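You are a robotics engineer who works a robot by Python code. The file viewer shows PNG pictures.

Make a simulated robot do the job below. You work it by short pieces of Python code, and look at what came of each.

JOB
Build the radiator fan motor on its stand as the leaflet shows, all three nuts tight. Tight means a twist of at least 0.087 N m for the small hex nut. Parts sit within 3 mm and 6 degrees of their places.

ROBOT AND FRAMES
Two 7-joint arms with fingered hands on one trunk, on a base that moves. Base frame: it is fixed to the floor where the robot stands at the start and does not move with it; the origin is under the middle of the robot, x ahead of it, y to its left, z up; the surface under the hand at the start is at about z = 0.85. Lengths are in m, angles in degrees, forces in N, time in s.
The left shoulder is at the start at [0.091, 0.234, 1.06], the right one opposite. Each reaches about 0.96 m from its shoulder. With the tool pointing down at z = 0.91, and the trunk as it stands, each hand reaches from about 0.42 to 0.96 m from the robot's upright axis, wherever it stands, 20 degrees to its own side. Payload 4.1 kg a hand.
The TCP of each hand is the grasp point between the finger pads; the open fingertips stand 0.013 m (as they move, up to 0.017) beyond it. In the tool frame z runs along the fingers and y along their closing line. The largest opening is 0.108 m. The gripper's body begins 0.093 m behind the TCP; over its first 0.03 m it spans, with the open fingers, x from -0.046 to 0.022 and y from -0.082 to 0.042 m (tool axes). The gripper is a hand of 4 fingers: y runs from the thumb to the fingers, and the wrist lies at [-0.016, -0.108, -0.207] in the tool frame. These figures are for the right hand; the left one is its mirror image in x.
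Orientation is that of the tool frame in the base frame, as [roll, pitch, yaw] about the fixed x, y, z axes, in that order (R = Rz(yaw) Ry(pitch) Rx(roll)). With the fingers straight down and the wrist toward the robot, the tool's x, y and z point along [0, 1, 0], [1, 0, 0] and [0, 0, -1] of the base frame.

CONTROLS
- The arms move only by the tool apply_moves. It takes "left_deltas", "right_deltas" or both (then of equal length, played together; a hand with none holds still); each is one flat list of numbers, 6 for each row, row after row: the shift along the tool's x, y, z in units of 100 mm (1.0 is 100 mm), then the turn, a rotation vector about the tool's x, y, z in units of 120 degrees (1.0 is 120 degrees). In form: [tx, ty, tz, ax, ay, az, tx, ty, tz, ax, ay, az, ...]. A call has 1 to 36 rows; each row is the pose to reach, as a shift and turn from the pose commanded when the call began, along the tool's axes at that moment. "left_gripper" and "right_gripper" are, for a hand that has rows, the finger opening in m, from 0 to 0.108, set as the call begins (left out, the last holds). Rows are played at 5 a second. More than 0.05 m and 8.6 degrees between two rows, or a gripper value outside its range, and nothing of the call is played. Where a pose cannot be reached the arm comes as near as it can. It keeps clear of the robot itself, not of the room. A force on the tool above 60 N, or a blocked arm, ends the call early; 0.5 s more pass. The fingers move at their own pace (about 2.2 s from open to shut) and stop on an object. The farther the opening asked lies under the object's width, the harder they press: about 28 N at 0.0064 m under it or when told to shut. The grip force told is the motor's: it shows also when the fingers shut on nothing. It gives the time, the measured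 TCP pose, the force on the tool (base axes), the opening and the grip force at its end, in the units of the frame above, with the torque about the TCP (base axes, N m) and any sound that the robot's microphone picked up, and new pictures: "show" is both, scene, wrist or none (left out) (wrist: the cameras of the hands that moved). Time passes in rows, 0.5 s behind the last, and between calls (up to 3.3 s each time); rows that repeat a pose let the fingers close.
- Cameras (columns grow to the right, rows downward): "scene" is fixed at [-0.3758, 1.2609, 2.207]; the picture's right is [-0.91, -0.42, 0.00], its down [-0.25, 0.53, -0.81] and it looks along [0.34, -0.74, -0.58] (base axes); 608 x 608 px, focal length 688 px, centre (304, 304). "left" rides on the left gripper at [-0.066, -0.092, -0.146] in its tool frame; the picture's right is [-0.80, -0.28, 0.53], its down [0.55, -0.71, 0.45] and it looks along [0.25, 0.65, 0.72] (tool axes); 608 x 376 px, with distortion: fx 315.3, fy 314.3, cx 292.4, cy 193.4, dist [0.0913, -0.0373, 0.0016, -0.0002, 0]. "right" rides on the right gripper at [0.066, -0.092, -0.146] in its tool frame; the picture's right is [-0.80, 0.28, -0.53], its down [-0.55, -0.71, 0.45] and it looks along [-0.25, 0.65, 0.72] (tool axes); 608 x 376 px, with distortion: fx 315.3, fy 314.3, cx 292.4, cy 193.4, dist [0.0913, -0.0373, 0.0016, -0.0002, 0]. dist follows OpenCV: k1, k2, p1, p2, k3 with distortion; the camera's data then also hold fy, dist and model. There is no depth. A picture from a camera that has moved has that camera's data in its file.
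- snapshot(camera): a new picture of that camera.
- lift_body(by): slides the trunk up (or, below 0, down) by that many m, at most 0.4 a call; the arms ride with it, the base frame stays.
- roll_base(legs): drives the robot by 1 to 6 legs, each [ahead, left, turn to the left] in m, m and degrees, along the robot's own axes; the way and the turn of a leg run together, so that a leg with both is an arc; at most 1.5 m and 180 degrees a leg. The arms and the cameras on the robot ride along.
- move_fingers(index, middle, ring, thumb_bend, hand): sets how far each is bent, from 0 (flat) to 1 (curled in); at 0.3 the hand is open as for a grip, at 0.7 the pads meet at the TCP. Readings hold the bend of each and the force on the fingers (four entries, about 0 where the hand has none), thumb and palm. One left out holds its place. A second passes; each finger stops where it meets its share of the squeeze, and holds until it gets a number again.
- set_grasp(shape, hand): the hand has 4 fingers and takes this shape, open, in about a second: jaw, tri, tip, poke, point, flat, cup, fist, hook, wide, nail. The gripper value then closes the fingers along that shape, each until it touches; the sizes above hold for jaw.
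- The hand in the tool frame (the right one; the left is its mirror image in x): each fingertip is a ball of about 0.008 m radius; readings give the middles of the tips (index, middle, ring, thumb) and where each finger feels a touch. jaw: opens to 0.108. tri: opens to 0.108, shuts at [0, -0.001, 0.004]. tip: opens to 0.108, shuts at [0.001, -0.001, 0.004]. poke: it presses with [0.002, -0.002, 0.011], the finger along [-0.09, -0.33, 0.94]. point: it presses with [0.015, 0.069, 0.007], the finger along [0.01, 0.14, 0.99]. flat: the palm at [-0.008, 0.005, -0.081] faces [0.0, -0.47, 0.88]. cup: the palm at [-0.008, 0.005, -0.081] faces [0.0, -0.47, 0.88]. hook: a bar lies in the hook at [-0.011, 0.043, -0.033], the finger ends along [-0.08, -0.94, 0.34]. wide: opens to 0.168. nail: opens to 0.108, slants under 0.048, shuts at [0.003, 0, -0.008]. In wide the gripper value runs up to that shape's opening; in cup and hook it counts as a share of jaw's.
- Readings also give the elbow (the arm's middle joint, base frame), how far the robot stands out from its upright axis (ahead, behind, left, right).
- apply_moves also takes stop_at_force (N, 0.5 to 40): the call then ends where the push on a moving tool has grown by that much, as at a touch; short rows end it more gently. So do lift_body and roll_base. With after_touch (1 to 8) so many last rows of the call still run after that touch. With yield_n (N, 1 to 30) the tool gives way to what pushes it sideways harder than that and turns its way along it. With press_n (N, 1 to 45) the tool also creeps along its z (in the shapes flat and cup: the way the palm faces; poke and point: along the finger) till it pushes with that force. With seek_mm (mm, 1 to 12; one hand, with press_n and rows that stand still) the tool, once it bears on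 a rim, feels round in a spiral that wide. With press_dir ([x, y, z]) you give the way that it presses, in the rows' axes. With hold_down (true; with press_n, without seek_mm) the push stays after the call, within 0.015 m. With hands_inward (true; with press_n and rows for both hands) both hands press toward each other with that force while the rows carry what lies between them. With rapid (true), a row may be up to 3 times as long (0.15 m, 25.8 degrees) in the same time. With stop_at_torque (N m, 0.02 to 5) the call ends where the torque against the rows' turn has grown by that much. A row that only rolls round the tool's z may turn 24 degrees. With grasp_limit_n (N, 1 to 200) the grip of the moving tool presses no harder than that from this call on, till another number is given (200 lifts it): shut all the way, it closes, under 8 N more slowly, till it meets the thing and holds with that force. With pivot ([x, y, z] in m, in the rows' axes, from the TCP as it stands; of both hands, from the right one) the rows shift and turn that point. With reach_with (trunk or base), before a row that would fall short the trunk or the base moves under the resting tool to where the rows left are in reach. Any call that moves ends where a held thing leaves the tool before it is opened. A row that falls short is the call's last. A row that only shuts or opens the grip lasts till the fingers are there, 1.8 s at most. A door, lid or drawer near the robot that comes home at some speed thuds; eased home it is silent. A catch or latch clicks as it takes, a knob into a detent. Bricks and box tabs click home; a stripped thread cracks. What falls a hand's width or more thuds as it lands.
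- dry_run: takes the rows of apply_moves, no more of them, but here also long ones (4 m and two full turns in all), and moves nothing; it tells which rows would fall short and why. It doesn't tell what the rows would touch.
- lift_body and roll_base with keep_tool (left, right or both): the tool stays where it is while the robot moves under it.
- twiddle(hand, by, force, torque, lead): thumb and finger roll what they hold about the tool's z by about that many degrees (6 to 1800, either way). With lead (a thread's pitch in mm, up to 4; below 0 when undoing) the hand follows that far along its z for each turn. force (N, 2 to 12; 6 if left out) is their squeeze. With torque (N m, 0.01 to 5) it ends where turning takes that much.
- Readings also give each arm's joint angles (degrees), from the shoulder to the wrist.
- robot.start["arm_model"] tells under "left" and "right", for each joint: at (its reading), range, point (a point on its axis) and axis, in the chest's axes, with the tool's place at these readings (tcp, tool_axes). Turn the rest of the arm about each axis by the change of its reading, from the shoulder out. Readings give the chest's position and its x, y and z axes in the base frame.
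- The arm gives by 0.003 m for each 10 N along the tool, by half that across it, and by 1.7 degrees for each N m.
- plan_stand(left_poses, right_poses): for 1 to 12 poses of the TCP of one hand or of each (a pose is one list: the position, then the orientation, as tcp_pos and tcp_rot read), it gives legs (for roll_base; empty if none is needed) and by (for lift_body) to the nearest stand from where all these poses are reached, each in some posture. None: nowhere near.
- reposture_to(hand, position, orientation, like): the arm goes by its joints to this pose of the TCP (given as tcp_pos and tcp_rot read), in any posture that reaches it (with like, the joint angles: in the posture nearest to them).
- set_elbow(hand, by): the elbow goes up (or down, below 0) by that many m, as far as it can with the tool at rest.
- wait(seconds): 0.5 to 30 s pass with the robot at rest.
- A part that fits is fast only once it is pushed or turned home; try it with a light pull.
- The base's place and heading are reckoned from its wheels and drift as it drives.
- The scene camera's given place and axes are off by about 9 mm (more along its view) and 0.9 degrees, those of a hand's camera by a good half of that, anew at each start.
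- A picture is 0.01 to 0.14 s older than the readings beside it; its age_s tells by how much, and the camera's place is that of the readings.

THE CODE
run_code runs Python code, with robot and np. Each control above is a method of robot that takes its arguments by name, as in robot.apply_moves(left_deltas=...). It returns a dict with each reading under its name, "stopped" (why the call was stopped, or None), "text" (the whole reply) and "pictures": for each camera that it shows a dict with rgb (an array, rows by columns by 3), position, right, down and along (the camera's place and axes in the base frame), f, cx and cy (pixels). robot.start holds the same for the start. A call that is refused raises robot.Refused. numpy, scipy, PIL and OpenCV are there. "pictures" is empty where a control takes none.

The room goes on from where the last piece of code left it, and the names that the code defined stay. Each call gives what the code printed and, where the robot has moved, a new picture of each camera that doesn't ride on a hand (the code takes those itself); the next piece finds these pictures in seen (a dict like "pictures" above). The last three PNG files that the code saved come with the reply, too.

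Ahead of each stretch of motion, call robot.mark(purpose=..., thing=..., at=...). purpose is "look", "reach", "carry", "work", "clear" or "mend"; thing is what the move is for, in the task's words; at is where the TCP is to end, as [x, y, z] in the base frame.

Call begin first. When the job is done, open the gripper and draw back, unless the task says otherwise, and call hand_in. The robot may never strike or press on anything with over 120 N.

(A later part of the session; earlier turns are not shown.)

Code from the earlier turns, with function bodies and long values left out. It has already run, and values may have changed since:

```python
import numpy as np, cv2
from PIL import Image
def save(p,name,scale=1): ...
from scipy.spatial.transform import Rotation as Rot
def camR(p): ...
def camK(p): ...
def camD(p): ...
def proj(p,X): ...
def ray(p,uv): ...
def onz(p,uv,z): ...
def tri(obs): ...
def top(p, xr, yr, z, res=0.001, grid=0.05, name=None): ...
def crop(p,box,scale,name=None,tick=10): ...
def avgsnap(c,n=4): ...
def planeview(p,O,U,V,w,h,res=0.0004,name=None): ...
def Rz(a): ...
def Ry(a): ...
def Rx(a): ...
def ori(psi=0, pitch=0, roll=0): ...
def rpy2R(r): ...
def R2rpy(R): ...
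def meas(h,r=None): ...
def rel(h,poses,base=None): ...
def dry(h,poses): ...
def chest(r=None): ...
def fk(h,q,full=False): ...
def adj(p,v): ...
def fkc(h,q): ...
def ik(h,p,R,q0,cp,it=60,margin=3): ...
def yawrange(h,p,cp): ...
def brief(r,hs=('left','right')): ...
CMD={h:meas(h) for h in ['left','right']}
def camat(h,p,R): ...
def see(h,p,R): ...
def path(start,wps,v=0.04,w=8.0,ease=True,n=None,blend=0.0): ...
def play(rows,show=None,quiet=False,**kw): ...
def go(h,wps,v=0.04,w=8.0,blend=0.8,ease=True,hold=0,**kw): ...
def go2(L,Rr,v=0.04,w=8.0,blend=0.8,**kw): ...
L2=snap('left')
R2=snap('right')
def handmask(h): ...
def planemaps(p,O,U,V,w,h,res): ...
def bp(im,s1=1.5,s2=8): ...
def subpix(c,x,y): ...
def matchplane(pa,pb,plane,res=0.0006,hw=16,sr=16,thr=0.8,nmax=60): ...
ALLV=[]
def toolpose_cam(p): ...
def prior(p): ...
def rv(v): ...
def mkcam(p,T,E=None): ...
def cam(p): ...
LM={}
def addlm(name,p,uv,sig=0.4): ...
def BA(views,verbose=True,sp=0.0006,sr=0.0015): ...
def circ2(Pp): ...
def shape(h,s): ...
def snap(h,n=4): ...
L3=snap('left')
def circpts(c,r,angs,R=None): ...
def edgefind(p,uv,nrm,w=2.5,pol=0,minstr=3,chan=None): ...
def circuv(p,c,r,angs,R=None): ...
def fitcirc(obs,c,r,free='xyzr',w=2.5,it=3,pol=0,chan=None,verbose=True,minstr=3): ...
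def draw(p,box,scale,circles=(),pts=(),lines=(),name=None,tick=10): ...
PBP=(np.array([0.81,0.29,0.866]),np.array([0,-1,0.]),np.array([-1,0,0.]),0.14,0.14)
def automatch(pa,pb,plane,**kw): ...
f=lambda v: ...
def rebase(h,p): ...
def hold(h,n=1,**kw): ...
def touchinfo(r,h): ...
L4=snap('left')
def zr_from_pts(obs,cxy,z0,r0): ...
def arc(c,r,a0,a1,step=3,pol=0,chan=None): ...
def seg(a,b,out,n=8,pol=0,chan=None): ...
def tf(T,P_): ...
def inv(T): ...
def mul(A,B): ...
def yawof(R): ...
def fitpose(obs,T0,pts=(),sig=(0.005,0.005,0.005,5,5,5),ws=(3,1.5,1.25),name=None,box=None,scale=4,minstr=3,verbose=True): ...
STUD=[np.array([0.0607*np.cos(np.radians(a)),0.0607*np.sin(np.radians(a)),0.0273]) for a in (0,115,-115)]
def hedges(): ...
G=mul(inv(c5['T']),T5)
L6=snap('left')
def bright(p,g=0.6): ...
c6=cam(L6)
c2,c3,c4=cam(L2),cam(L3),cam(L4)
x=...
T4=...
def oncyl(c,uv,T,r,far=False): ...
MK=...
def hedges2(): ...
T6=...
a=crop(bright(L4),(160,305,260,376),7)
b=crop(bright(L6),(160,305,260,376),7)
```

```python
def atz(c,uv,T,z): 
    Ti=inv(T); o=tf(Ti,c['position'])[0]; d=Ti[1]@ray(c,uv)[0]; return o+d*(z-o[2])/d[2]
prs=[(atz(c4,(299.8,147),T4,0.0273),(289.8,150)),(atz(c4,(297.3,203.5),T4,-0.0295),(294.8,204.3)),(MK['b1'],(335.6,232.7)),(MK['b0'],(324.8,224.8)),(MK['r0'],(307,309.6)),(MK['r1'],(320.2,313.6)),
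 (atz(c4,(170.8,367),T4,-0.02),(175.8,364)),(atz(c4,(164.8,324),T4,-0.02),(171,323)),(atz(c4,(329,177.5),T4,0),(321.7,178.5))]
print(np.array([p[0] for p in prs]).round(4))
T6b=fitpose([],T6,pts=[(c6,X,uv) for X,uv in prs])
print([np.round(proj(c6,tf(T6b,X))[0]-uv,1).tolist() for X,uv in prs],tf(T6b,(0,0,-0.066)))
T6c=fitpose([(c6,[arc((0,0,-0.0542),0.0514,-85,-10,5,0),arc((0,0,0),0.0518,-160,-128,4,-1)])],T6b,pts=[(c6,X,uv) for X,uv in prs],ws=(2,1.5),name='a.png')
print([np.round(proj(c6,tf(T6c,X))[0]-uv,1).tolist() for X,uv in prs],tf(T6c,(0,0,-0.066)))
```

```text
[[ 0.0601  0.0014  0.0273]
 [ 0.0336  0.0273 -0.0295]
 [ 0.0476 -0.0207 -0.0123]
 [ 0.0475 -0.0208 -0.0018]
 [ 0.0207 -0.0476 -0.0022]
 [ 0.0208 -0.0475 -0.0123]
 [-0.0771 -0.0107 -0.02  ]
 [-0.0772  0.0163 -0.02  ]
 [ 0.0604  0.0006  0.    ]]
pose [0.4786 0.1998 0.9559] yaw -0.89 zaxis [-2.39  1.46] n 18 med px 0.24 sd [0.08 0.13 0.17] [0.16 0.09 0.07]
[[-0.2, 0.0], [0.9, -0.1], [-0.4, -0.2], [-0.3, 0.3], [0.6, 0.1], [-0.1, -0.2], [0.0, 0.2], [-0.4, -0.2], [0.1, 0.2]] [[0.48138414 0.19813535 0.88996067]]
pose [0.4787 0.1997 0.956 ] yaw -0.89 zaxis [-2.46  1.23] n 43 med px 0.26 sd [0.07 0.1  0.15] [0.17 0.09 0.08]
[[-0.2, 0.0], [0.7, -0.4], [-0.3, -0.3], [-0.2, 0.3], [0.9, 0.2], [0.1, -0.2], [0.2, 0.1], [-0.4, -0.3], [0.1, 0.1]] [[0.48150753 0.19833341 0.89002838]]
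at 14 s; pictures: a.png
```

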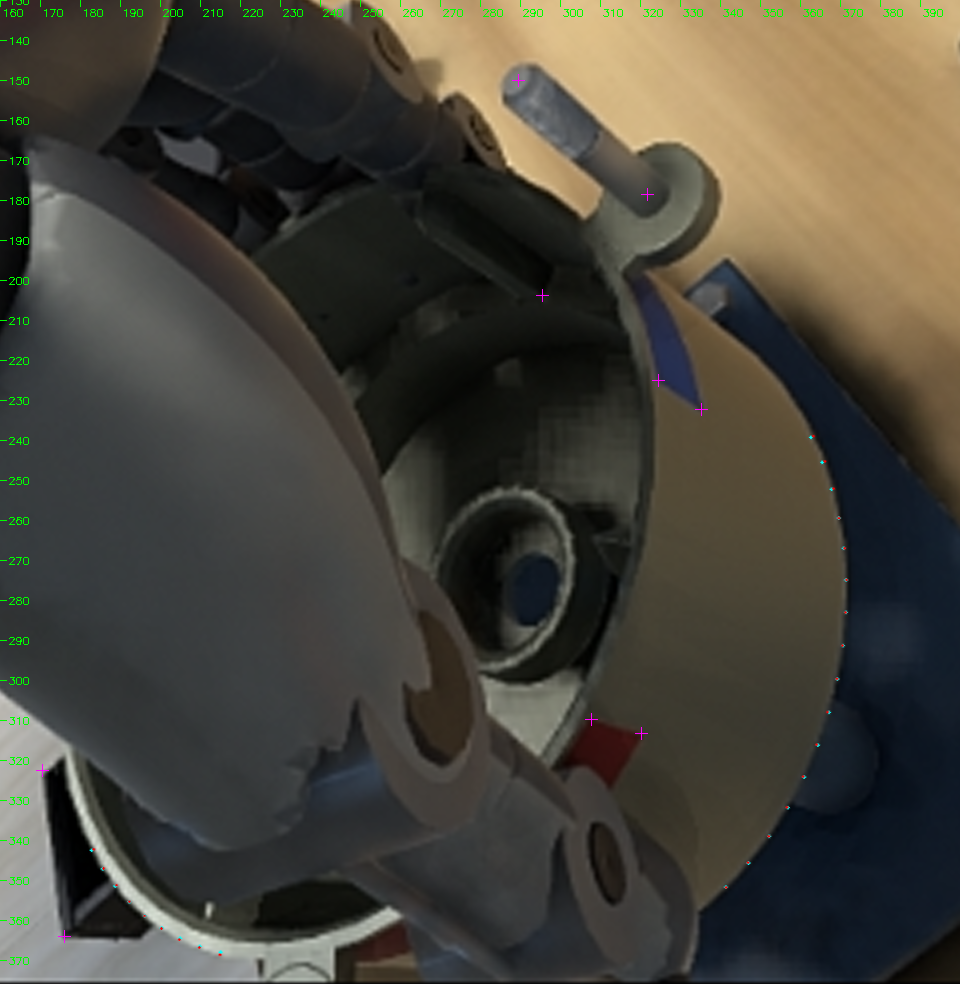

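```python
rebase('left',L6)
G=mul(inv(c6['T']),T6c)
TS=(np.array([0.4802,0.2008,0.9379]),Rz(-0.3))
def at(T,dz,G): return mul((T[0]+[0,0,dz],T[1]),inv(G))
robot.mark(purpose='carry',thing='motor housing',at=at(TS,0,G)[0].tolist())
ps=path(CMD['left'],[at(TS,0.0155,G)],n=3)+[at(TS,dz,G) for dz in [0.0135,0.011,0.008,0.005,0.002,-0.001,-0.004]]
print(dry('left',ps))
r=play({'left':ps},stop_at_force=8); touchinfo(r,'left')
L7=snap('left'); save(L7,'l.png',2)
print(at(TS,0,G)[0])
```

```text
rebase left [ 2.4 -0.8 -2.2] [-0.07  0.04  0.29]
every row is in reach
left fingertips at the last pose, as now bent (base frame): [[0.515, 0.248, 0.91], [0.499, 0.256, 0.911], [0.481, 0.26, 0.916], [0.483, 0.145, 0.912]]
t=16.9 stopped=None
 left p=[0.4984, 0.1968, 0.9174] rpy=[179.2, -2.7, 170.6] psi=80.6 F=[1.2, -1.8, 1.0] T=[0.06, 0.0, 0.07] open=0.0969 gf=28.0 elbow=[0.3133, 0.3699, 1.2506] q=[114.3, 63.2, -106.8, 128.9, 96.4, -100.1, 159.6]
  left_touch: [[-0.0078, 0.0438, -0.0206], [0.0088, 0.0506, 0.0049], [0.0272, 0.0517, 0.0003], [0.0067, -0.0489, -0.0205]]
  left joints allow a turn about the tool's z of: [320.0, -50.0]
  meas-cmd left [-0.5  0.5  3.6] [0.32 0.03 0.  ]
 tips [[-0.009, 0.0509, 0.0063], [0.0084, 0.0558, 0.0051], [0.0258, 0.0569, 0.0012], [0.0076, -0.0557, 0.0018]] ff [14.1, 8.2, 6.3, 0.0, 28.5, 0.1] bend [0.36, 0.34, 0.34, 0.36]
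[0.49893082 0.19628071 0.91783811]
at 17 s; pictures: scene, l.png
```

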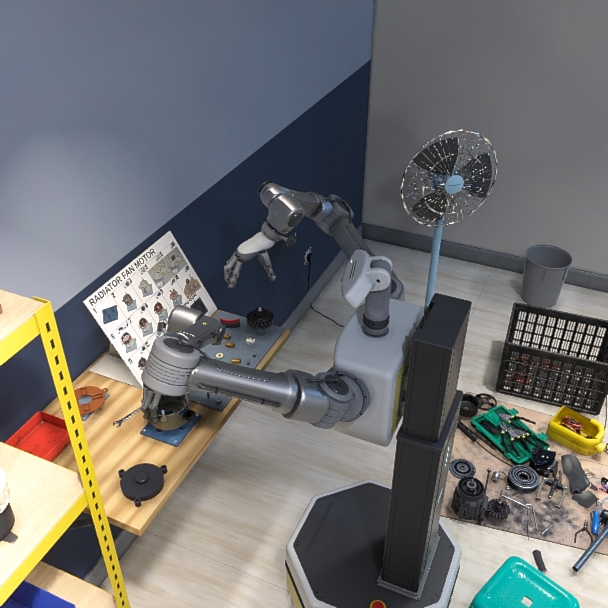

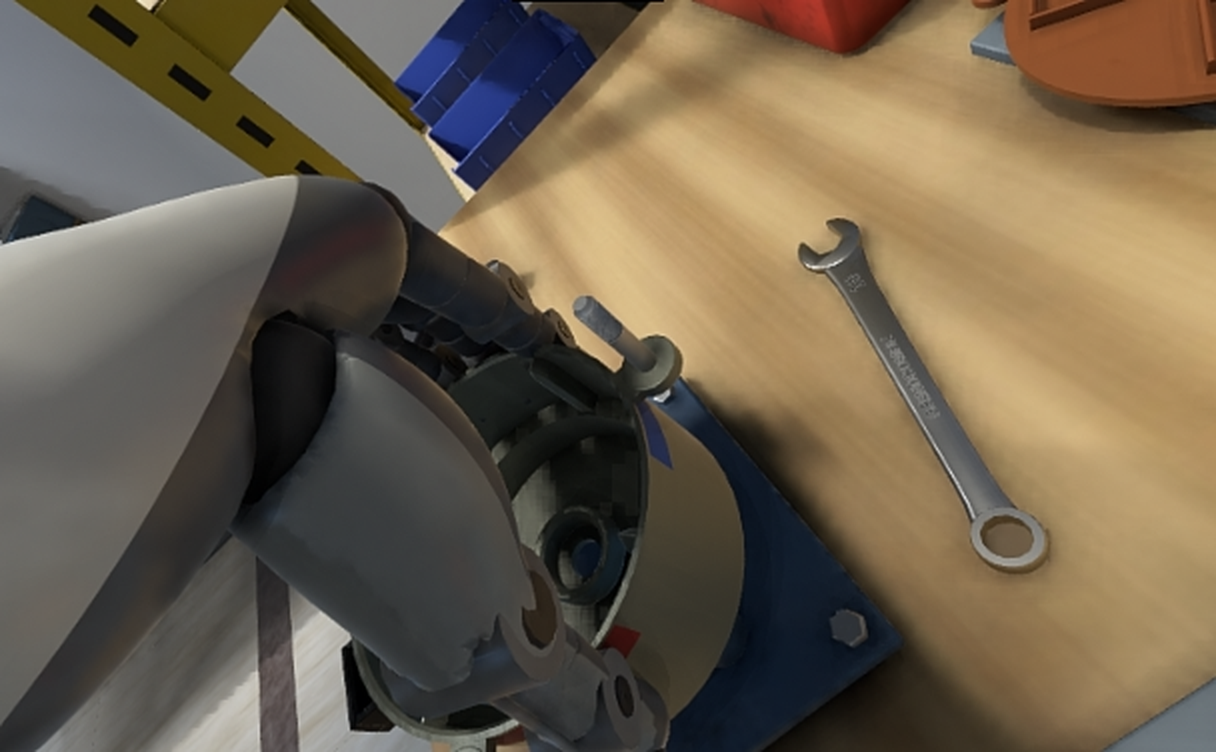

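```python
robot.mark(purpose='work',thing='motor housing',at=CMD['left'][0].tolist())
p0,Rc=CMD['left']
r=play({'left':[(p0-[0,0,d],Rc) for d in [0.002,0.004,0.005,0.005]]},stop_at_force=14); touchinfo(r,'left')
L8=snap('left')
p0,Rc=CMD['left']
r=play({'left':[(p0+[0,0,d],Rc) for d in [0.004,0.008,0.011,0.012,0.012]]},stop_at_force=25); touchinfo(r,'left')
L9=snap('left')
Image.fromarray(np.hstack([crop(bright(p),(270,130,470,376),3) for p in (L7,L8,L9)])).save('a.png')
```

```text
t=18.2 stopped=None
 left p=[0.4976, 0.1966, 0.9169] rpy=[178.9, -2.8, 170.6] psi=80.5 F=[1.2, 0.2, 11.3] T=[0.13, 0.07, 0.09] open=0.0958 gf=28.2 elbow=[0.3171, 0.3715, 1.252] q=[114.1, 62.9, -106.8, 128.7, 96.1, -100.3, 159.6]
  left_touch: [[-0.0085, 0.0438, -0.0195], [0.0092, 0.0503, 0.0049], [0.0265, 0.0519, 0.0008], [0.0068, -0.0488, -0.0207]]
  left joints allow a turn about the tool's z of: [320.0, -50.0]
  meas-cmd left [-1.3  0.3  8.1] [ 0.63  0.08 -0.01]
 tips [[-0.009, 0.0509, 0.0063], [0.0084, 0.0558, 0.0051], [0.0272, 0.0568, 0.0005], [0.0057, -0.0554, 0.0023]] ff [14.5, 8.2, 6.3, 0.0, 27.1, 0.0] bend [0.36, 0.34, 0.34, 0.37]
t=19.7 stopped=None
 left p=[0.499, 0.1974, 0.9251] rpy=[179.3, -2.8, 170.5] psi=80.5 F=[-0.1, -0.4, -4.0] T=[0.01, -0.12, 0.0] open=0.0963 gf=28.0 elbow=[0.3115, 0.3723, 1.2554] q=[114.7, 63.5, -106.3, 128.8, 96.8, -100.6, 159.1]
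  left_touch: [[-0.0079, 0.044, -0.0202], [0.0091, 0.0518, 0.0048], [0.0276, 0.0527, -0.0002], [0.0065, -0.0493, -0.0207]]
  left joints allow a turn about the tool's z of: [320.0, -20.0]
  meas-cmd left [0.1 1.1 4.3] [ 0.24  0.15 -0.09]
 tips [[-0.009, 0.0509, 0.0063], [0.0084, 0.0558, 0.0051], [0.0272, 0.0568, 0.0005], [0.0057, -0.0554, 0.0023]] ff [12.7, 8.2, 6.1, 0.1, 24.6, 0.0] bend [0.36, 0.34, 0.34, 0.37]
at 20 s; pictures: scene, a.png
```

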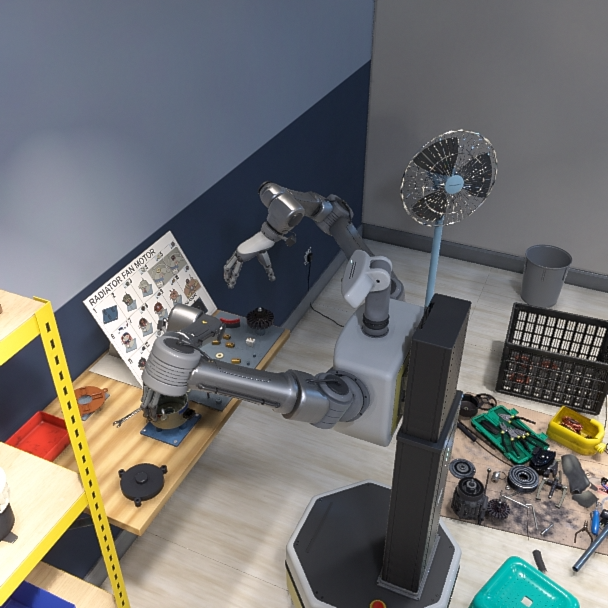

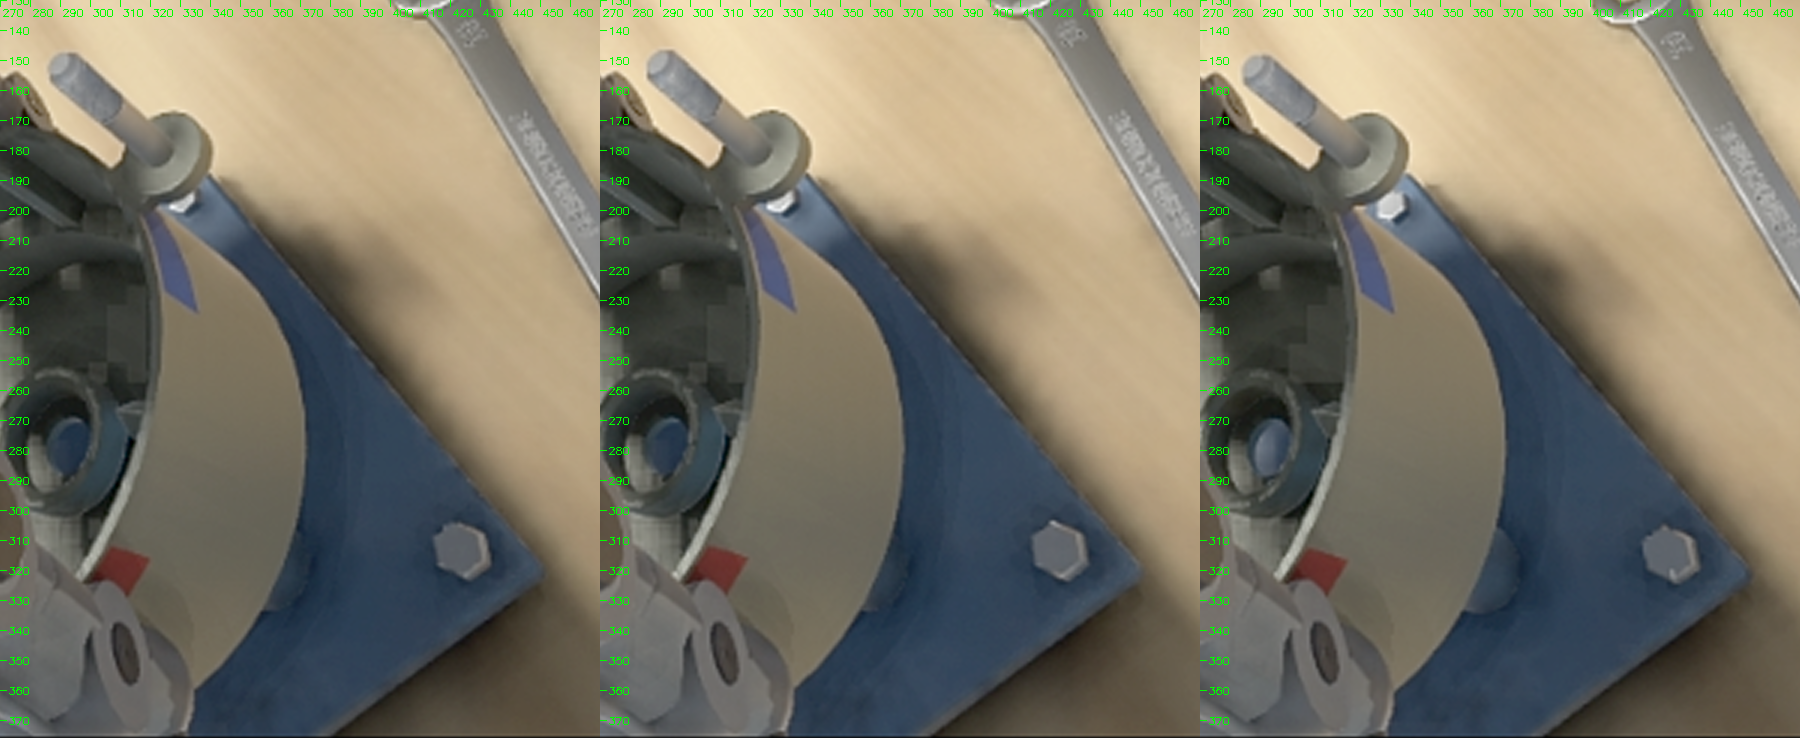

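```python
STAND=[seg(LM['cBR']['X'],LM['cBL']['X'],(1,0,0),20,1)]
def localize(p,pts=(),edges=None,sig=(0.0012,0.0012,0.0015,0.12,0.12,0.12),ws=(3,1.5),name=None,box=None,scale=4,T0=None):
    """refine the tool pose of view p against world landmarks"""
    T0=T0 or prior(p); c=mkcam(p,T0)
    # world seen as an object whose origin is at the tool
    O=T0[0]; sh=lambda e:dict(e,P=e['P']-O)
    T=fitpose([(c,[sh(e) for e in edges])] if edges else [],(O.copy(),np.eye(3)),pts=[(c,(LM[X]['X'] if isinstance(X,str) else np.array(X))-O,uv) for X,uv in pts],sig=sig,ws=ws,name=name,box=box,scale=scale,verbose=False)
    W=(T[0]-T[1]@O,T[1]); p['Tfit']=mul(inv(W),T0); c=cam(p)
    print('localize d',((p['Tfit'][0]-T0[0])*1000).round(1),Rot.from_matrix(T[1].T).as_rotvec(degrees=True).round(2),'res',[np.round(proj(c,LM[X]['X'] if isinstance(X,str) else X)[0]-uv,1).tolist() for X,uv in pts])
    return c
Image.fromarray(np.hstack([crop(bright(L8),(280,135,380,335),5),crop(bright(L8),(395,100,535,300),5)])).save('a.png')
Image.fromarray(np.hstack([crop(bright(L8),(160,305,260,376),7),crop(bright(L8),(400,285,470,356),7)])).save('b.png')
```

```text
at 20 s; pictures: a.png, b.png
```

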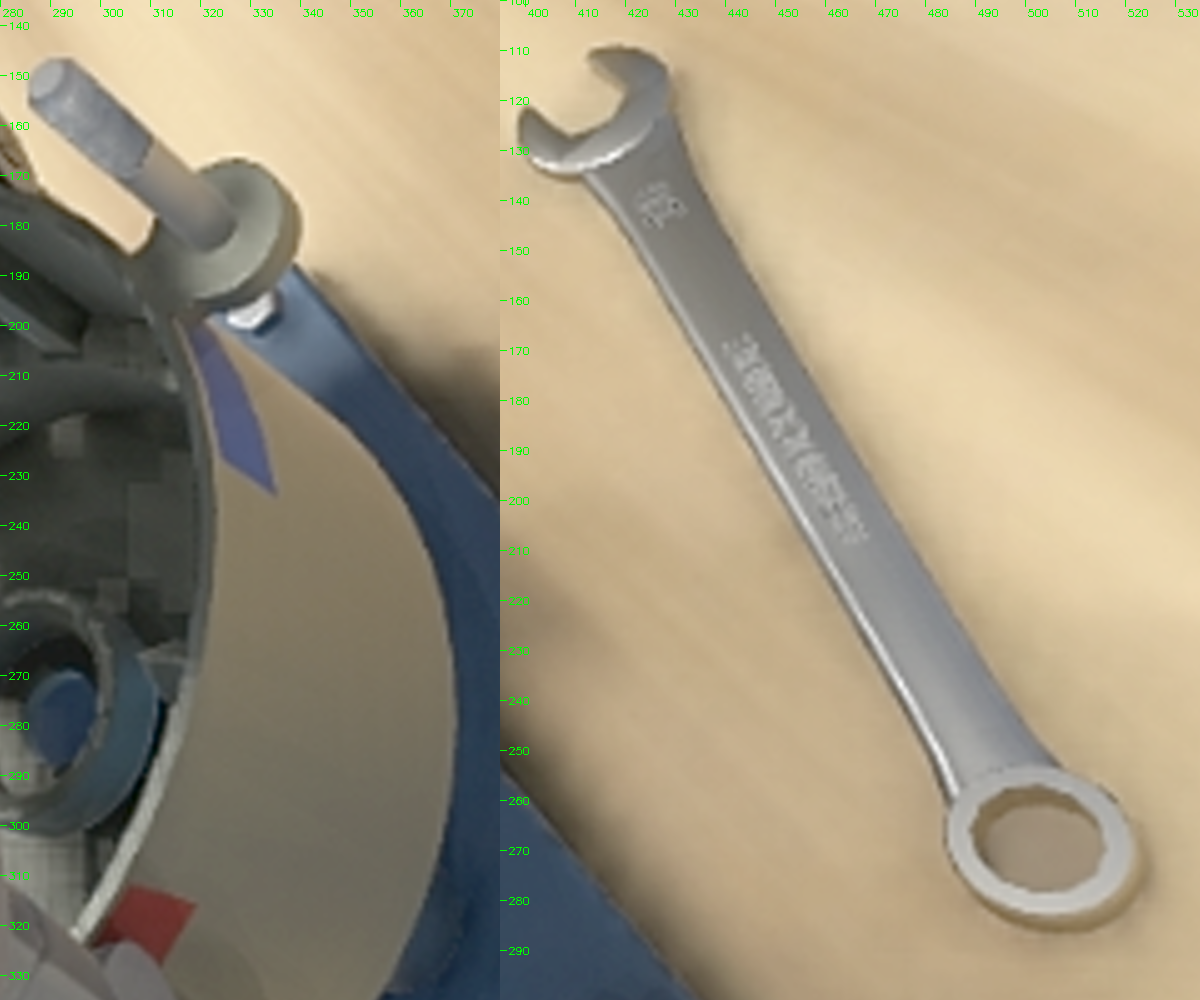

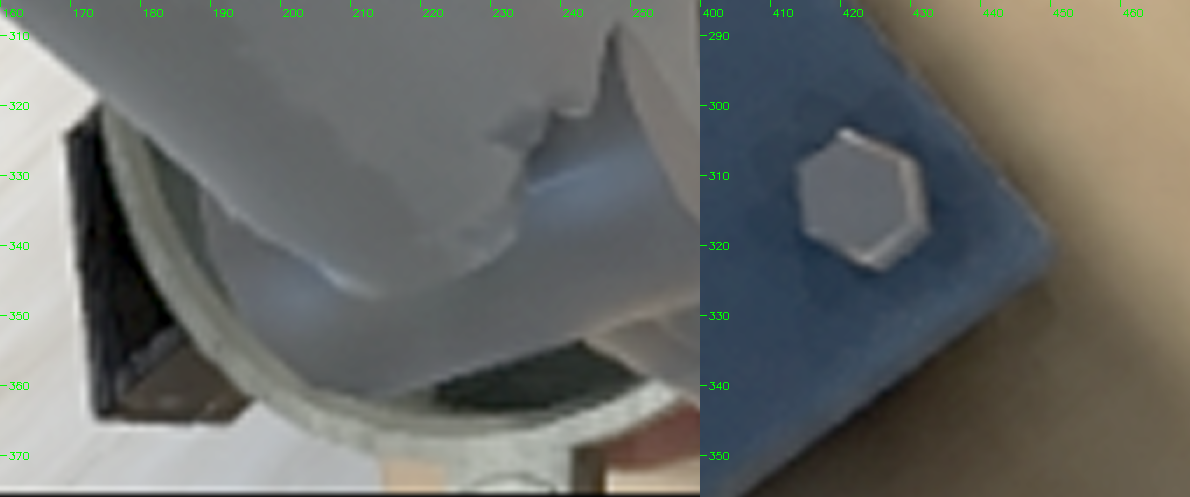

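```python
c8=localize(L8,[('bBR',(422.6,313.2)),('cBR',(451,321)),('ring',(502.8,267.7)),('jaw1',(400.3,121.8)),('jaw2',(412.7,110.5)),('bBL',(330.2,196.3))])
uv8=[(289.8,150.3),(294.8,205.5),(335.4,234.2),(324.4,226.5),(305.7,312),(319,316),(174,365),(169.5,324),(321.3,179.5)]
T8=fitpose([(c8,[arc((0,0,-0.0542),0.0514,-85,-10,5,0)])],TS,pts=[(c8,p_[0],uv) for p_,uv in zip(prs,uv8)],ws=(2,1.5))
print(LM['postF']['X'][2]+0.0542)
```

```text
localize d [ 1.5  0.  -1.5] [ 0.06  0.08 -0.05] res [[0.4, 0.2], [-0.5, -0.5], [0.3, 0.5], [-0.2, 0.3], [-0.2, 0.1], [0.1, -0.8]]
pose [0.4805 0.2009 0.936 ] yaw -0.77 zaxis [ 0.31 -0.51] n 34 med px 0.27 sd [0.09 0.13 0.21] [0.18 0.11 0.08]
0.9380282626763982
at 20 s; pictures: none, as the robot has not moved
```

```python
def sounds(r):
    for l in r['text'].split('\n'):
        if any(k in l.lower() for k in ['sound','click','thud','heard','micro','crack']): print('  SOUND:',l)
def press(h,n,rows=6,**kw):
    d=CMD[h][1].T@np.array([0,0,-1.])
    r=play({h:[CMD[h]]*rows},press_n=n,press_dir=d.tolist(),**kw); sounds(r); return r
robot.mark(purpose='work',thing='motor housing',at=[0.4985,0.1968,0.917])
r=press('left',27,9); touchinfo(r,'left'); print(r['text'])
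```

```text
CMD reset to measured
t=22.0 stopped=None
 left p=[0.5006, 0.1961, 0.9163] rpy=[179.0, -2.4, 170.7] psi=80.7 F=[0.6, -2.2, 22.8] T=[0.07, 0.04, 0.18] open=0.099 gf=27.9 elbow=[0.3227, 0.3693, 1.2483] q=[113.6, 62.8, -106.5, 128.3, 95.7, -100.2, 159.7]
  left_mean force: [0.21, -0.59, 16.29]
  left_touch: [[-0.008, 0.0439, -0.0212], [0.0116, 0.0517, 0.0037], [0.0284, 0.0527, -0.0004], [0.0063, -0.0469, -0.0222]]
  right_mean force: [-0.19, 0.02, 0.06]
  left joints allow a turn about the tool's z of: [320.0, -50.0]
  meas-cmd left [0. 0. 0.] [0. 0. 0.]
 tips [[-0.0087, 0.0521, 0.0057], [0.0112, 0.0568, 0.0046], [0.0277, 0.0583, 0.0003], [0.006, -0.054, 0.0033]] ff [18.9, 7.7, 3.6, 0.0, 31.5, 0.0] bend [0.35, 0.33, 0.33, 0.34]
time_s: 22.0
left_tcp_pos: [0.5006, 0.1961, 0.9163]
left_tcp_rot: [179.0, -2.4, 170.7]
left_force: [0.6, -2.2, 22.8]
left_mean force: [0.21, -0.59, 16.29]
left_wrist_torque: [0.07, 0.04, 0.18]
left_opening: 0.099
left_gripper_force: 27.9
left_shape: wide
left_bend: [0.35, 0.33, 0.33, 0.34]
left_finger forces: [18.9, 7.7, 3.6, 0.0, 31.5, 0.0]
left_fingertips: [[-0.0087, 0.0521, 0.0057], [0.0112, 0.0568, 0.0046], [0.0277, 0.0583, 0.0003], [0.006, -0.054, 0.0033]]
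left_touch: [[-0.008, 0.0439, -0.0212], [0.0116, 0.0517, 0.0037], [0.0284, 0.0527, -0.0004], [0.0063, -0.0469, -0.0222]]
left_joint angles: [113.6, 62.8, -106.5, 128.3, 95.7, -100.2, 159.7]
left_elbow: [0.3227, 0.3693, 1.2483]
right_tcp_pos: [0.4284, -0.1938, 1.0883]
right_tcp_rot: [179.6, 0.1, 125.1]
right_force: [-0.2, 0.2, -0.2]
right_mean force: [-0.19, 0.02, 0.06]
right_wrist_torque: [0.02, -0.03, 0.0]
right_opening: 0.1077
right_gripper_force: 0.0
right_shape: jaw
right_bend: [0.3, 0.3, 0.3, 0.3]
right_finger forces: [0.0, 0.1, 0.0, 0.0, 0.0, 0.1]
right_fingertips: [[0.0084, 0.0612, 0.0046], [-0.0098, 0.0619, 0.0039], [-0.0279, 0.0623, -0.0003], [-0.0071, -0.061, 0.0021]]
right_joint angles: [85.3, 64.8, -35.3, 115.7, -86.4, 91.1, -142.3]
right_elbow: [0.3255, -0.5642, 1.1461]
left joints allow a turn about the tool's z of: [320.0, -50.0]
trunk travel left (down, up): [-0.55, 0.39]
robot x, y, heading: [-0.0406, -0.0697, -0.0]
stands out: [0.612, 0.289, 0.519, 0.571]
chest position: [-0.0391, -0.0738, 1.043]
chest axes: [[1.0, -0.0009, -0.0019], [0.0009, 1.0, 0.0015], [0.0019, -0.0015, 1.0]]
at 22 s; pictures: scene
```

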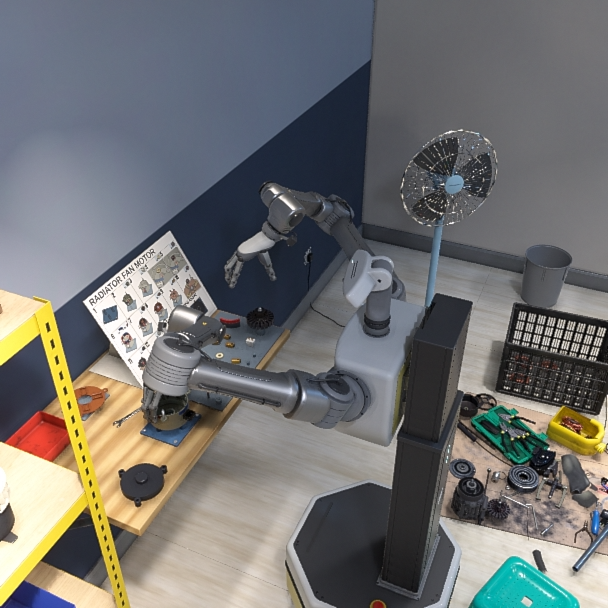

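```python
p0,Rc=CMD['left']
r=play({'left':[(p0+[0,0,d],Rc) for d in [0.003,0.006,0.006,0.006]]}); touchinfo(r,'left'); sounds(r)
L10=snap('left')
Image.fromarray(np.hstack([crop(bright(p),(270,130,470,376),3) for p in (L8,L10)])).save('a.png')
```

```text
t=23.3 stopped=None
 left p=[0.5005, 0.1962, 0.9168] rpy=[178.9, -2.6, 170.7] psi=80.7 F=[1.8, -3.5, 10.0] T=[0.12, -0.01, 0.2] open=0.0991 gf=27.8 elbow=[0.3188, 0.369, 1.2505] q=[113.8, 62.9, -106.4, 128.5, 96.0, -100.4, 159.8]
  left_mean force: [0.7, -3.4, 9.03]
  left_touch: [[-0.0077, 0.0445, -0.0201], [0.0108, 0.0516, 0.0051], [0.0286, 0.0539, 0.0003], [0.0061, -0.0462, -0.0225]]
  right_mean force: [0.05, -0.13, 0.14]
  left joints allow a turn about the tool's z of: [320.0, -50.0]
  meas-cmd left [-0.1  0.1 -5.5] [ 0.13  0.18 -0.  ]
 tips [[-0.0087, 0.0521, 0.0057], [0.0112, 0.0568, 0.0046], [0.0277, 0.0583, 0.0003], [0.006, -0.054, 0.0033]] ff [17.7, 7.7, 3.7, 0.0, 31.7, 0.1] bend [0.36, 0.33, 0.33, 0.34]
at 23 s; pictures: scene, a.png
```

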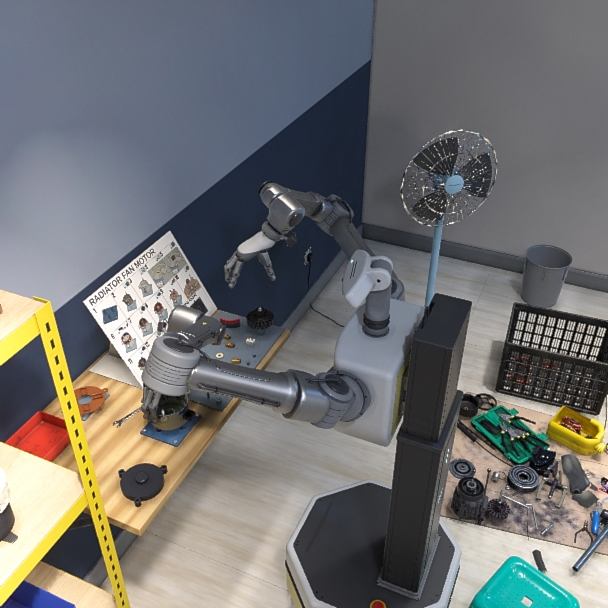

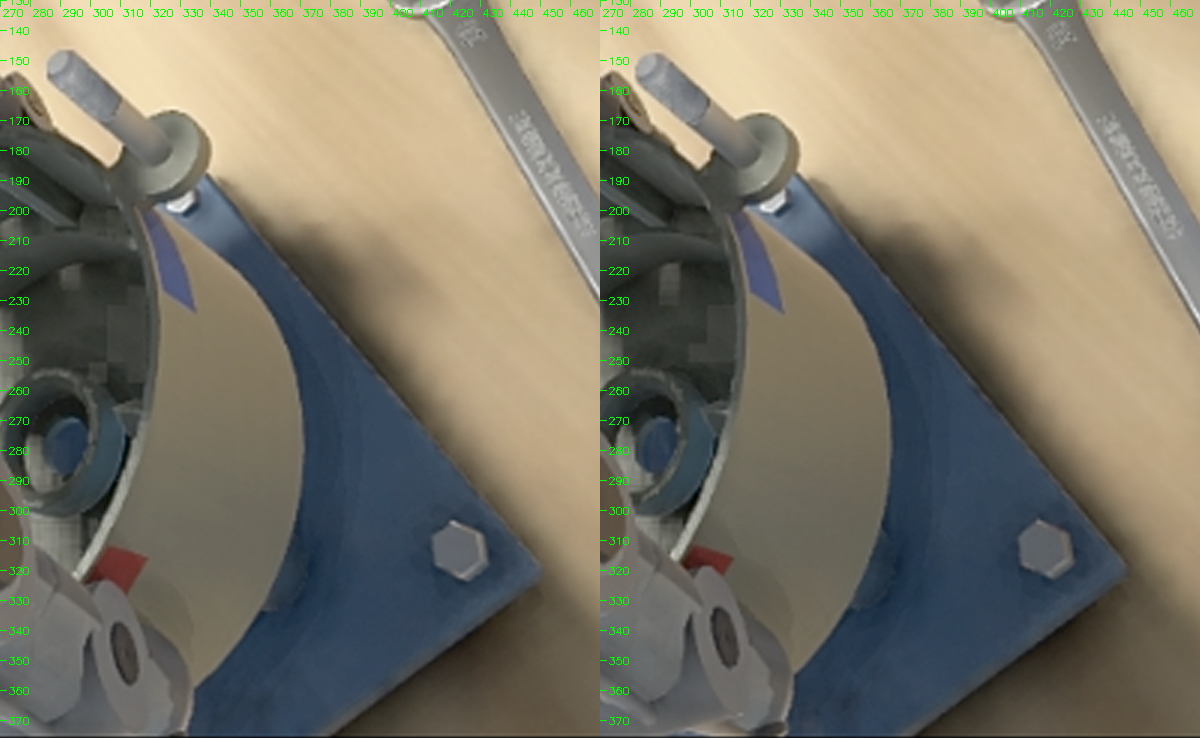

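```python
p0,Rc=CMD['left']
r=play({'left':[(p0+[0,0,d],Rc) for d in [0.004,0.008,0.0095,0.0095,0.0095]]}); touchinfo(r,'left'); sounds(r)
L11=snap('left')
Image.fromarray(np.hstack([crop(bright(p),(270,130,470,376),3) for p in (L10,L11)])).save('a.png')
```

```text
t=24.8 stopped=None
 left p=[0.4989, 0.1958, 0.9193] rpy=[179.4, -2.7, 170.8] psi=80.8 F=[0.7, -2.8, -4.7] T=[-0.1, -0.12, 0.19] open=0.0998 gf=27.6 elbow=[0.3161, 0.3679, 1.2526] q=[114.2, 63.4, -106.0, 128.9, 96.7, -100.5, 159.7]
  left_mean force: [1.36, -2.79, -4.78]
  left_touch: [[-0.0083, 0.0439, -0.0201], [0.01, 0.0522, 0.0046], [0.0278, 0.0542, 0.0], [0.0063, -0.0465, -0.0211]]
  right_mean force: [-0.27, -0.05, -0.27]
  left joints allow a turn about the tool's z of: [320.0, -20.0]
  meas-cmd left [ -1.7  -0.3 -12.5] [-0.35  0.36  0.12]
 tips [[-0.0087, 0.0521, 0.0057], [0.0096, 0.0578, 0.0046], [0.0282, 0.0584, 0.0003], [0.0048, -0.0528, 0.0033]] ff [17.3, 8.1, 4.3, 0.0, 31.6, 0.0] bend [0.35, 0.33, 0.33, 0.34]
at 25 s; pictures: scene, a.png
```

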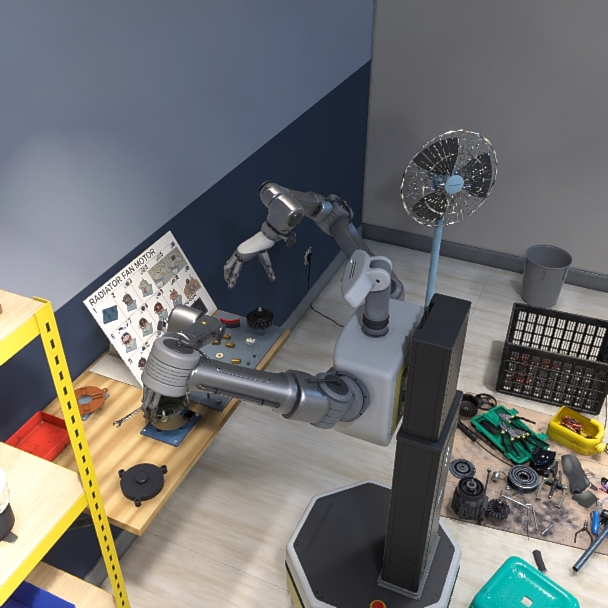

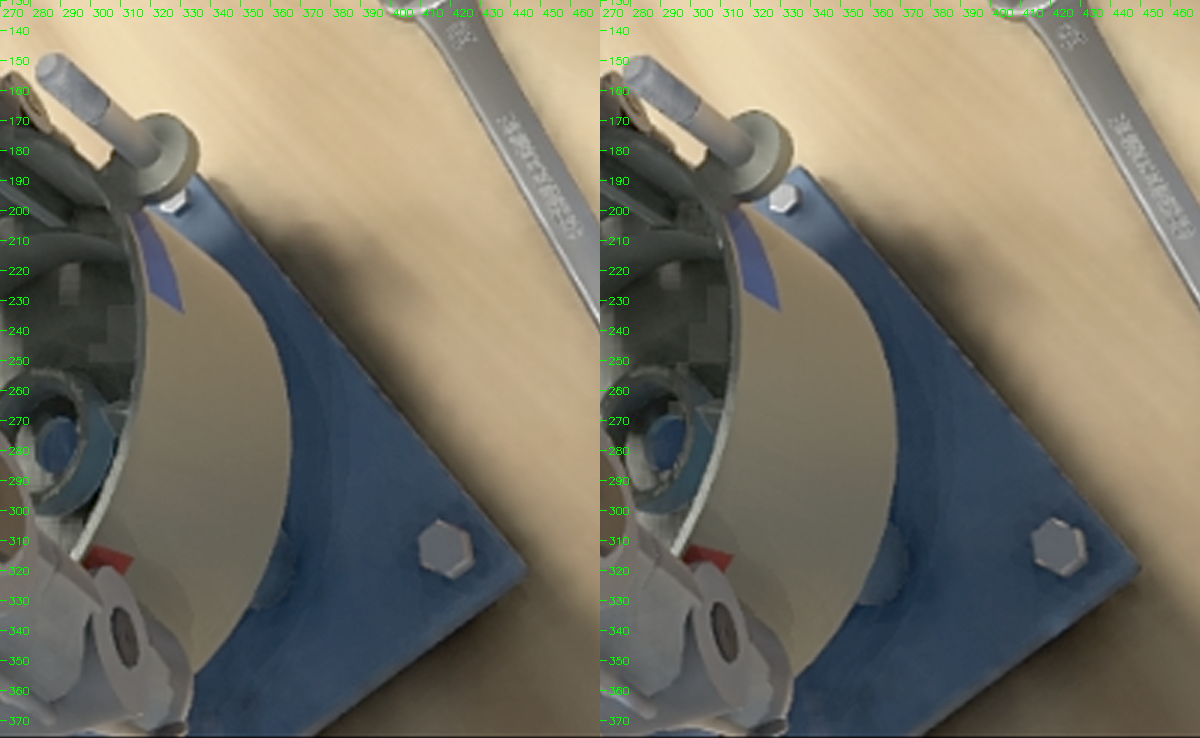

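```python
p0,Rc=CMD['left']
robot.mark(purpose='carry',thing='motor housing',at=[0.4985,0.1965,0.917])
r=play({'left':[(p0-[0,0,d],Rc) for d in [0.003,0.0055,0.006]]})
robot.mark(purpose='clear',thing='motor housing',at=[0.4985,0.1965,0.917])
r=hold('left',1,left_gripper=0.124); touchinfo(r,'left')
CMD['left']=meas('left')
def chain(h,wps,maxd=0.08,maxa=20):
    ps=path(CMD[h],wps,maxd,maxa,ease=False)
    t=robot.dry_run(**{h+'_deltas':rel(h,ps[-36:])})['text'].split('\n')[0]; return t[:260]
print(chain('left',[((0.4985,0.1965,1.0),ori(80)),((0.50,0.38,1.08),ori(0))]))
```

```text
t=25.9 stopped=None
 left p=[0.5007, 0.1961, 0.918] rpy=[179.4, -2.9, 170.8] psi=80.8 F=[3.2, -3.6, 3.0] T=[-0.02, 0.1, 0.23] open=0.0998 gf=28.2 elbow=[0.317, 0.3712, 1.2508] q=[113.9, 63.1, -106.1, 128.5, 96.5, -100.5, 159.6]
  left_touch: [[-0.0071, 0.0435, -0.0198], [0.0106, 0.0533, 0.0047], [0.0278, 0.0539, 0.0003], [0.0068, -0.0464, -0.021]]
  left joints allow a turn about the tool's z of: [320.0, -50.0]
  meas-cmd left [ 0.1  0.  -7.8] [-0.31  0.56  0.12]
t=29.0 stopped=None
 left p=[0.5004, 0.1966, 0.918] rpy=[179.4, -3.0, 170.6] psi=80.6 F=[-0.2, -0.1, -0.2] T=[-0.02, 0.0, 0.03] open=0.1251 gf=0.1 elbow=[0.317, 0.3712, 1.2508] q=[113.8, 63.2, -106.0, 128.4, 96.4, -100.5, 159.2]
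  left_mean force: [0.3, -0.3, -0.78]
  right_mean force: [0.03, 0.02, 0.06]
  left joints allow a turn about the tool's z of: [320.0, -20.0]
  meas-cmd left [-0.2  0.5 -7.8] [-0.3   0.66 -0.08]
 tips [[-0.0098, 0.0691, -0.0007], [0.0102, 0.0693, 0.0006], [0.0285, 0.0697, -0.0042], [0.0071, -0.0695, -0.0018]] ff [0.1, 0.1, 0.0, 0.1, 0.1, 0.1] bend [0.27, 0.26, 0.25, 0.07]
every row is in reach
at 29 s; pictures: scene
```

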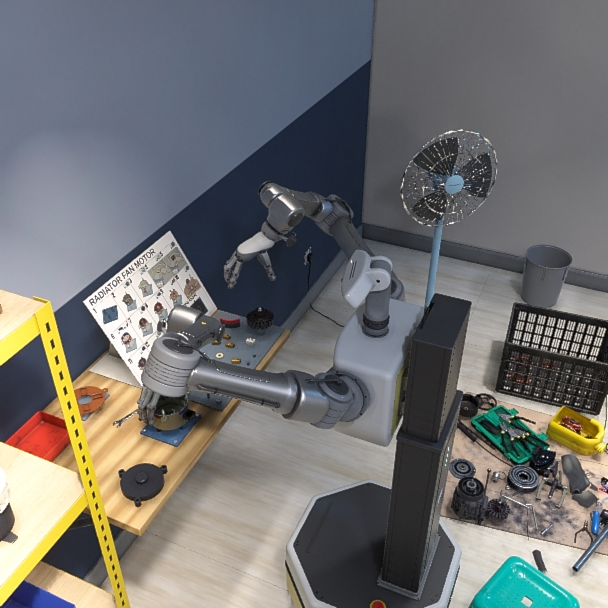

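```python
BA(ALLV,verbose=False)
cR=cam(R2); print(onz(cR,[(178.3,307),(198.8,296),(204.8,308.5),(184.3,321.3)],0.868).round(4))
p0,Rc=CMD['left']
robot.mark(purpose='clear',thing='motor housing',at=[0.47,0.33,1.08])
r=go('left',[(p0+[0,0,0.075],ori(80)),((0.47,0.33,1.08),ori(-10))],v=0.03,w=8,blend=0.8)
L12=snap('left'); save(L12,'l.png',2)
robot.mark(purpose='reach',thing='white plug',at=[0.45,-0.185,0.87])
r=shape('right','tip'); R3=snap('right'); save(R3,'r.png',2)
```

```text
[[ 0.4291 -0.173   0.868 ]
 [ 0.4531 -0.1732  0.868 ]
 [ 0.4532 -0.1884  0.868 ]
 [ 0.4287 -0.1891  0.868 ]]
t=33.1 stopped=None
 left p=[0.4684, 0.3324, 1.0747] rpy=[179.8, 0.2, 79.7] psi=-10.3 F=[-0.5, 0.3, -0.5] T=[-0.01, 0.01, -0.01] open=0.1251 gf=0.0 elbow=[0.0668, 0.5226, 1.1949] q=[122.3, 108.9, -96.5, 128.8, 98.4, -67.7, 35.8]
  left joints allow a turn about the tool's z of: [190.0, -150.0]
  meas-cmd left [-1.6  2.4 -5.3] [-0.23 -0.16 -0.3 ]
right tip 0.1002 [[0.0005, 0.0611, 0.003], [-0.01, -0.0045, -0.0491], [-0.0276, -0.0081, -0.0541], [-0.0071, -0.061, 0.0021]] [0.31, 0.92, 0.92, 0.31]
at 34 s; pictures: scene, l.png, r.png
```

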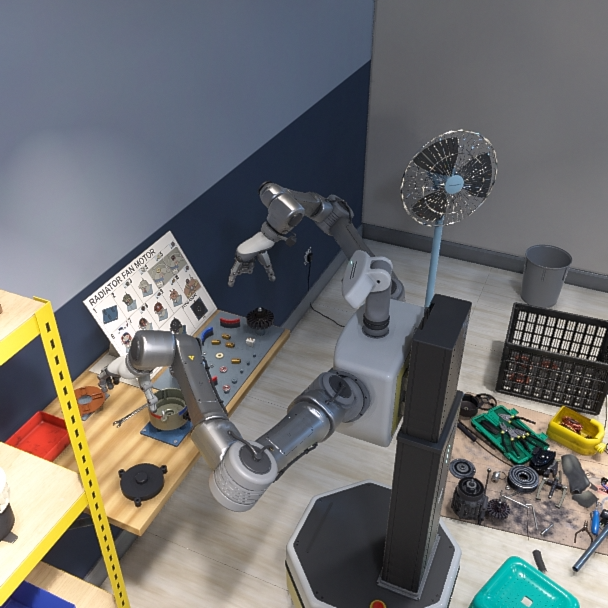

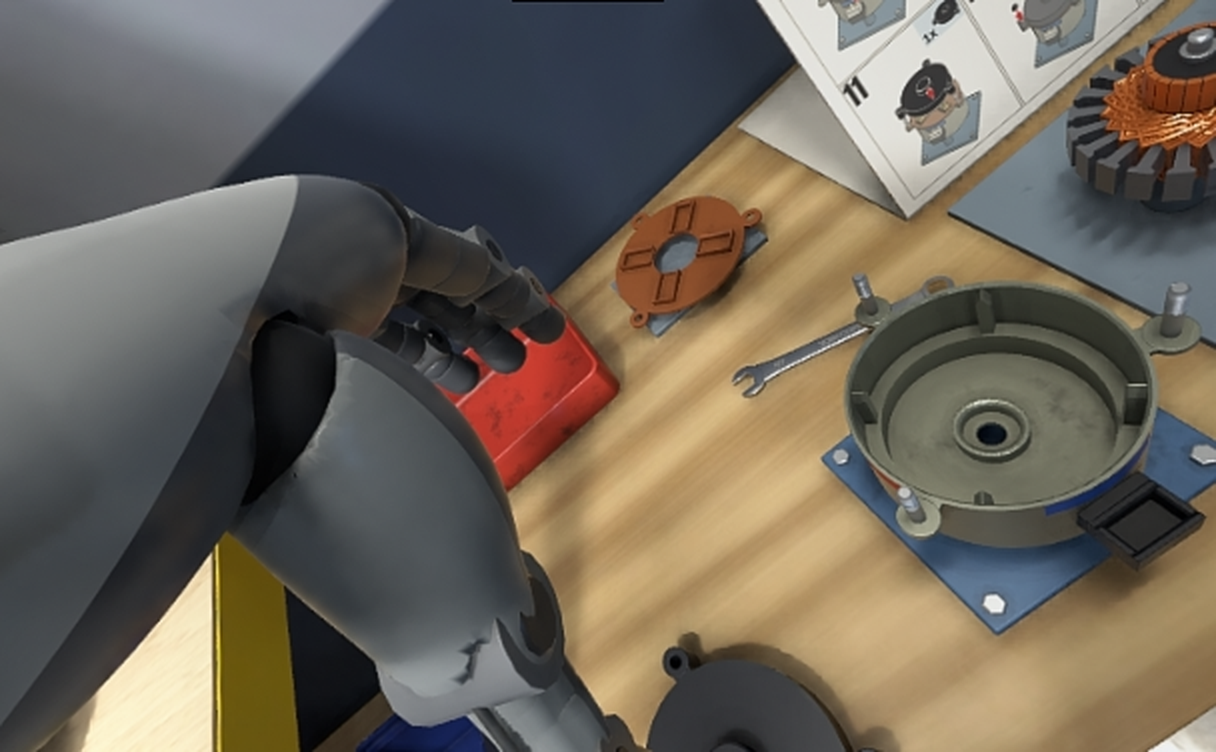

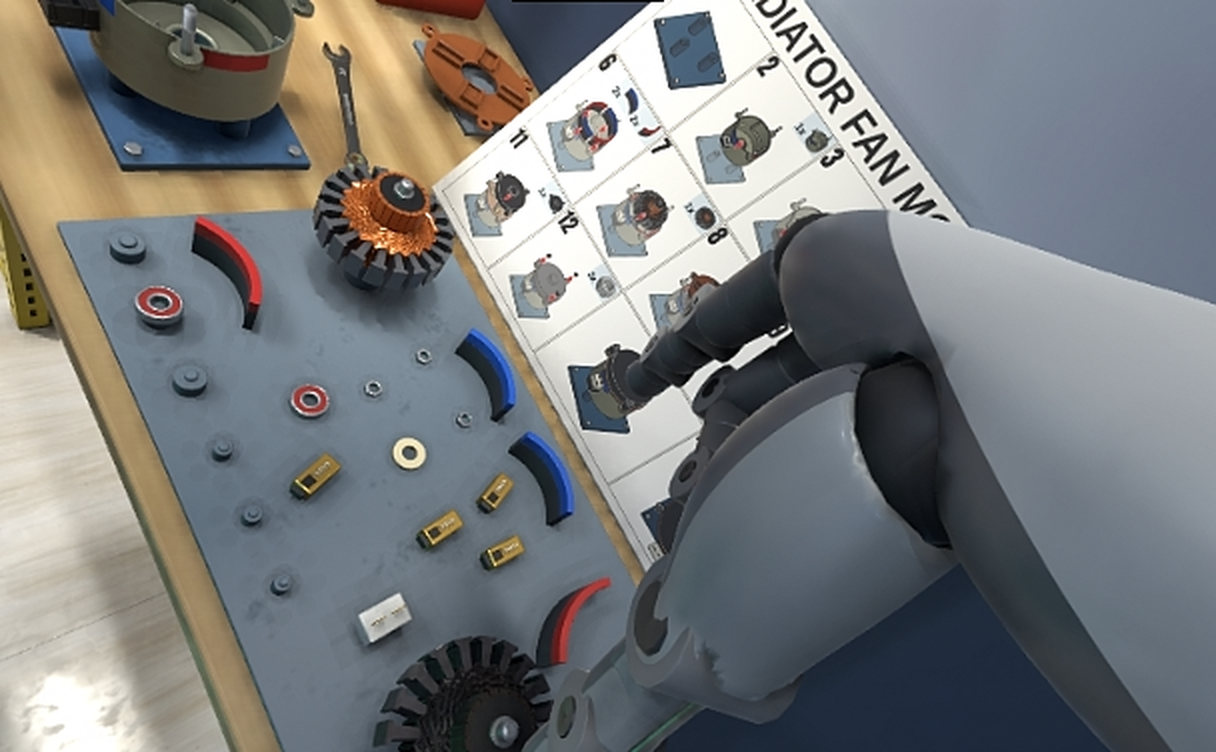

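```python
crop(bright(L12,0.7),(400,125,608,325),6,'a.png')
crop(bright(R3,0.7),(10,0,170,95),8,'b.png')
ct=mkcam(R3,(np.zeros(3),np.eye(3)))
for nm,uv,xx in [('midPIP',(355,196),-0.001),('midDIP',(343,235),-0.001),('idxPIP',(341,156),0.0105),('idxDIP',(324,175),0.009),('thMCP',(325,311),0.012),('thIP',(283,355),0.006)]:
    d=ray(ct,uv)[0]; print(nm,(ct['position']+d*(xx-ct['position'][0])/d[0]).round(3))
for psi in [-90,-80,-70,60,70,80]:
    print(psi,chain('right',[((0.445,-0.18,0.87),ori(0)),((0.445,-0.1,1.0),ori(0)),((0.414,0.2,0.98),ori(psi)),((0.414,0.2,0.92),ori(psi))]))
```

```text
midPIP [-0.001  0.029 -0.037]
midDIP [-0.001  0.003 -0.034]
idxPIP [ 0.011  0.059 -0.03 ]
idxDIP [ 0.009  0.056 -0.011]
thMCP [ 0.012 -0.047 -0.054]
thIP [ 0.006 -0.056 -0.022]
-90 right hand would fall short: row 9, 10 (row 9: the arm would meet the robot's body; short by 0.065 m and 19.0 degrees; no clear posture reaches the last pose from here; it does with the base 0.071 m ahead and 0.071 to the left; it does with the tool turned by 
-80 right hand would fall short: row 9, 10 (row 9: the arm would meet the robot's body; short by 0.057 m and 15.0 degrees; no clear posture reaches the last pose from here; it does with the base 0.071 m ahead and 0.071 to the left; it does with the tool turned by 
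-70 right hand would fall short: row 9, 10 (row 9: the arm would meet the robot's body; short by 0.047 m and 11.0 degrees; no clear posture reaches the last pose from here; it does with the base 0.071 m ahead and 0.071 to the left; it does with the tool turned by 
60 every row is in reach
70 every row is in reach
80 every row is in reach
at 36 s; pictures: scene, a.png, b.png
```

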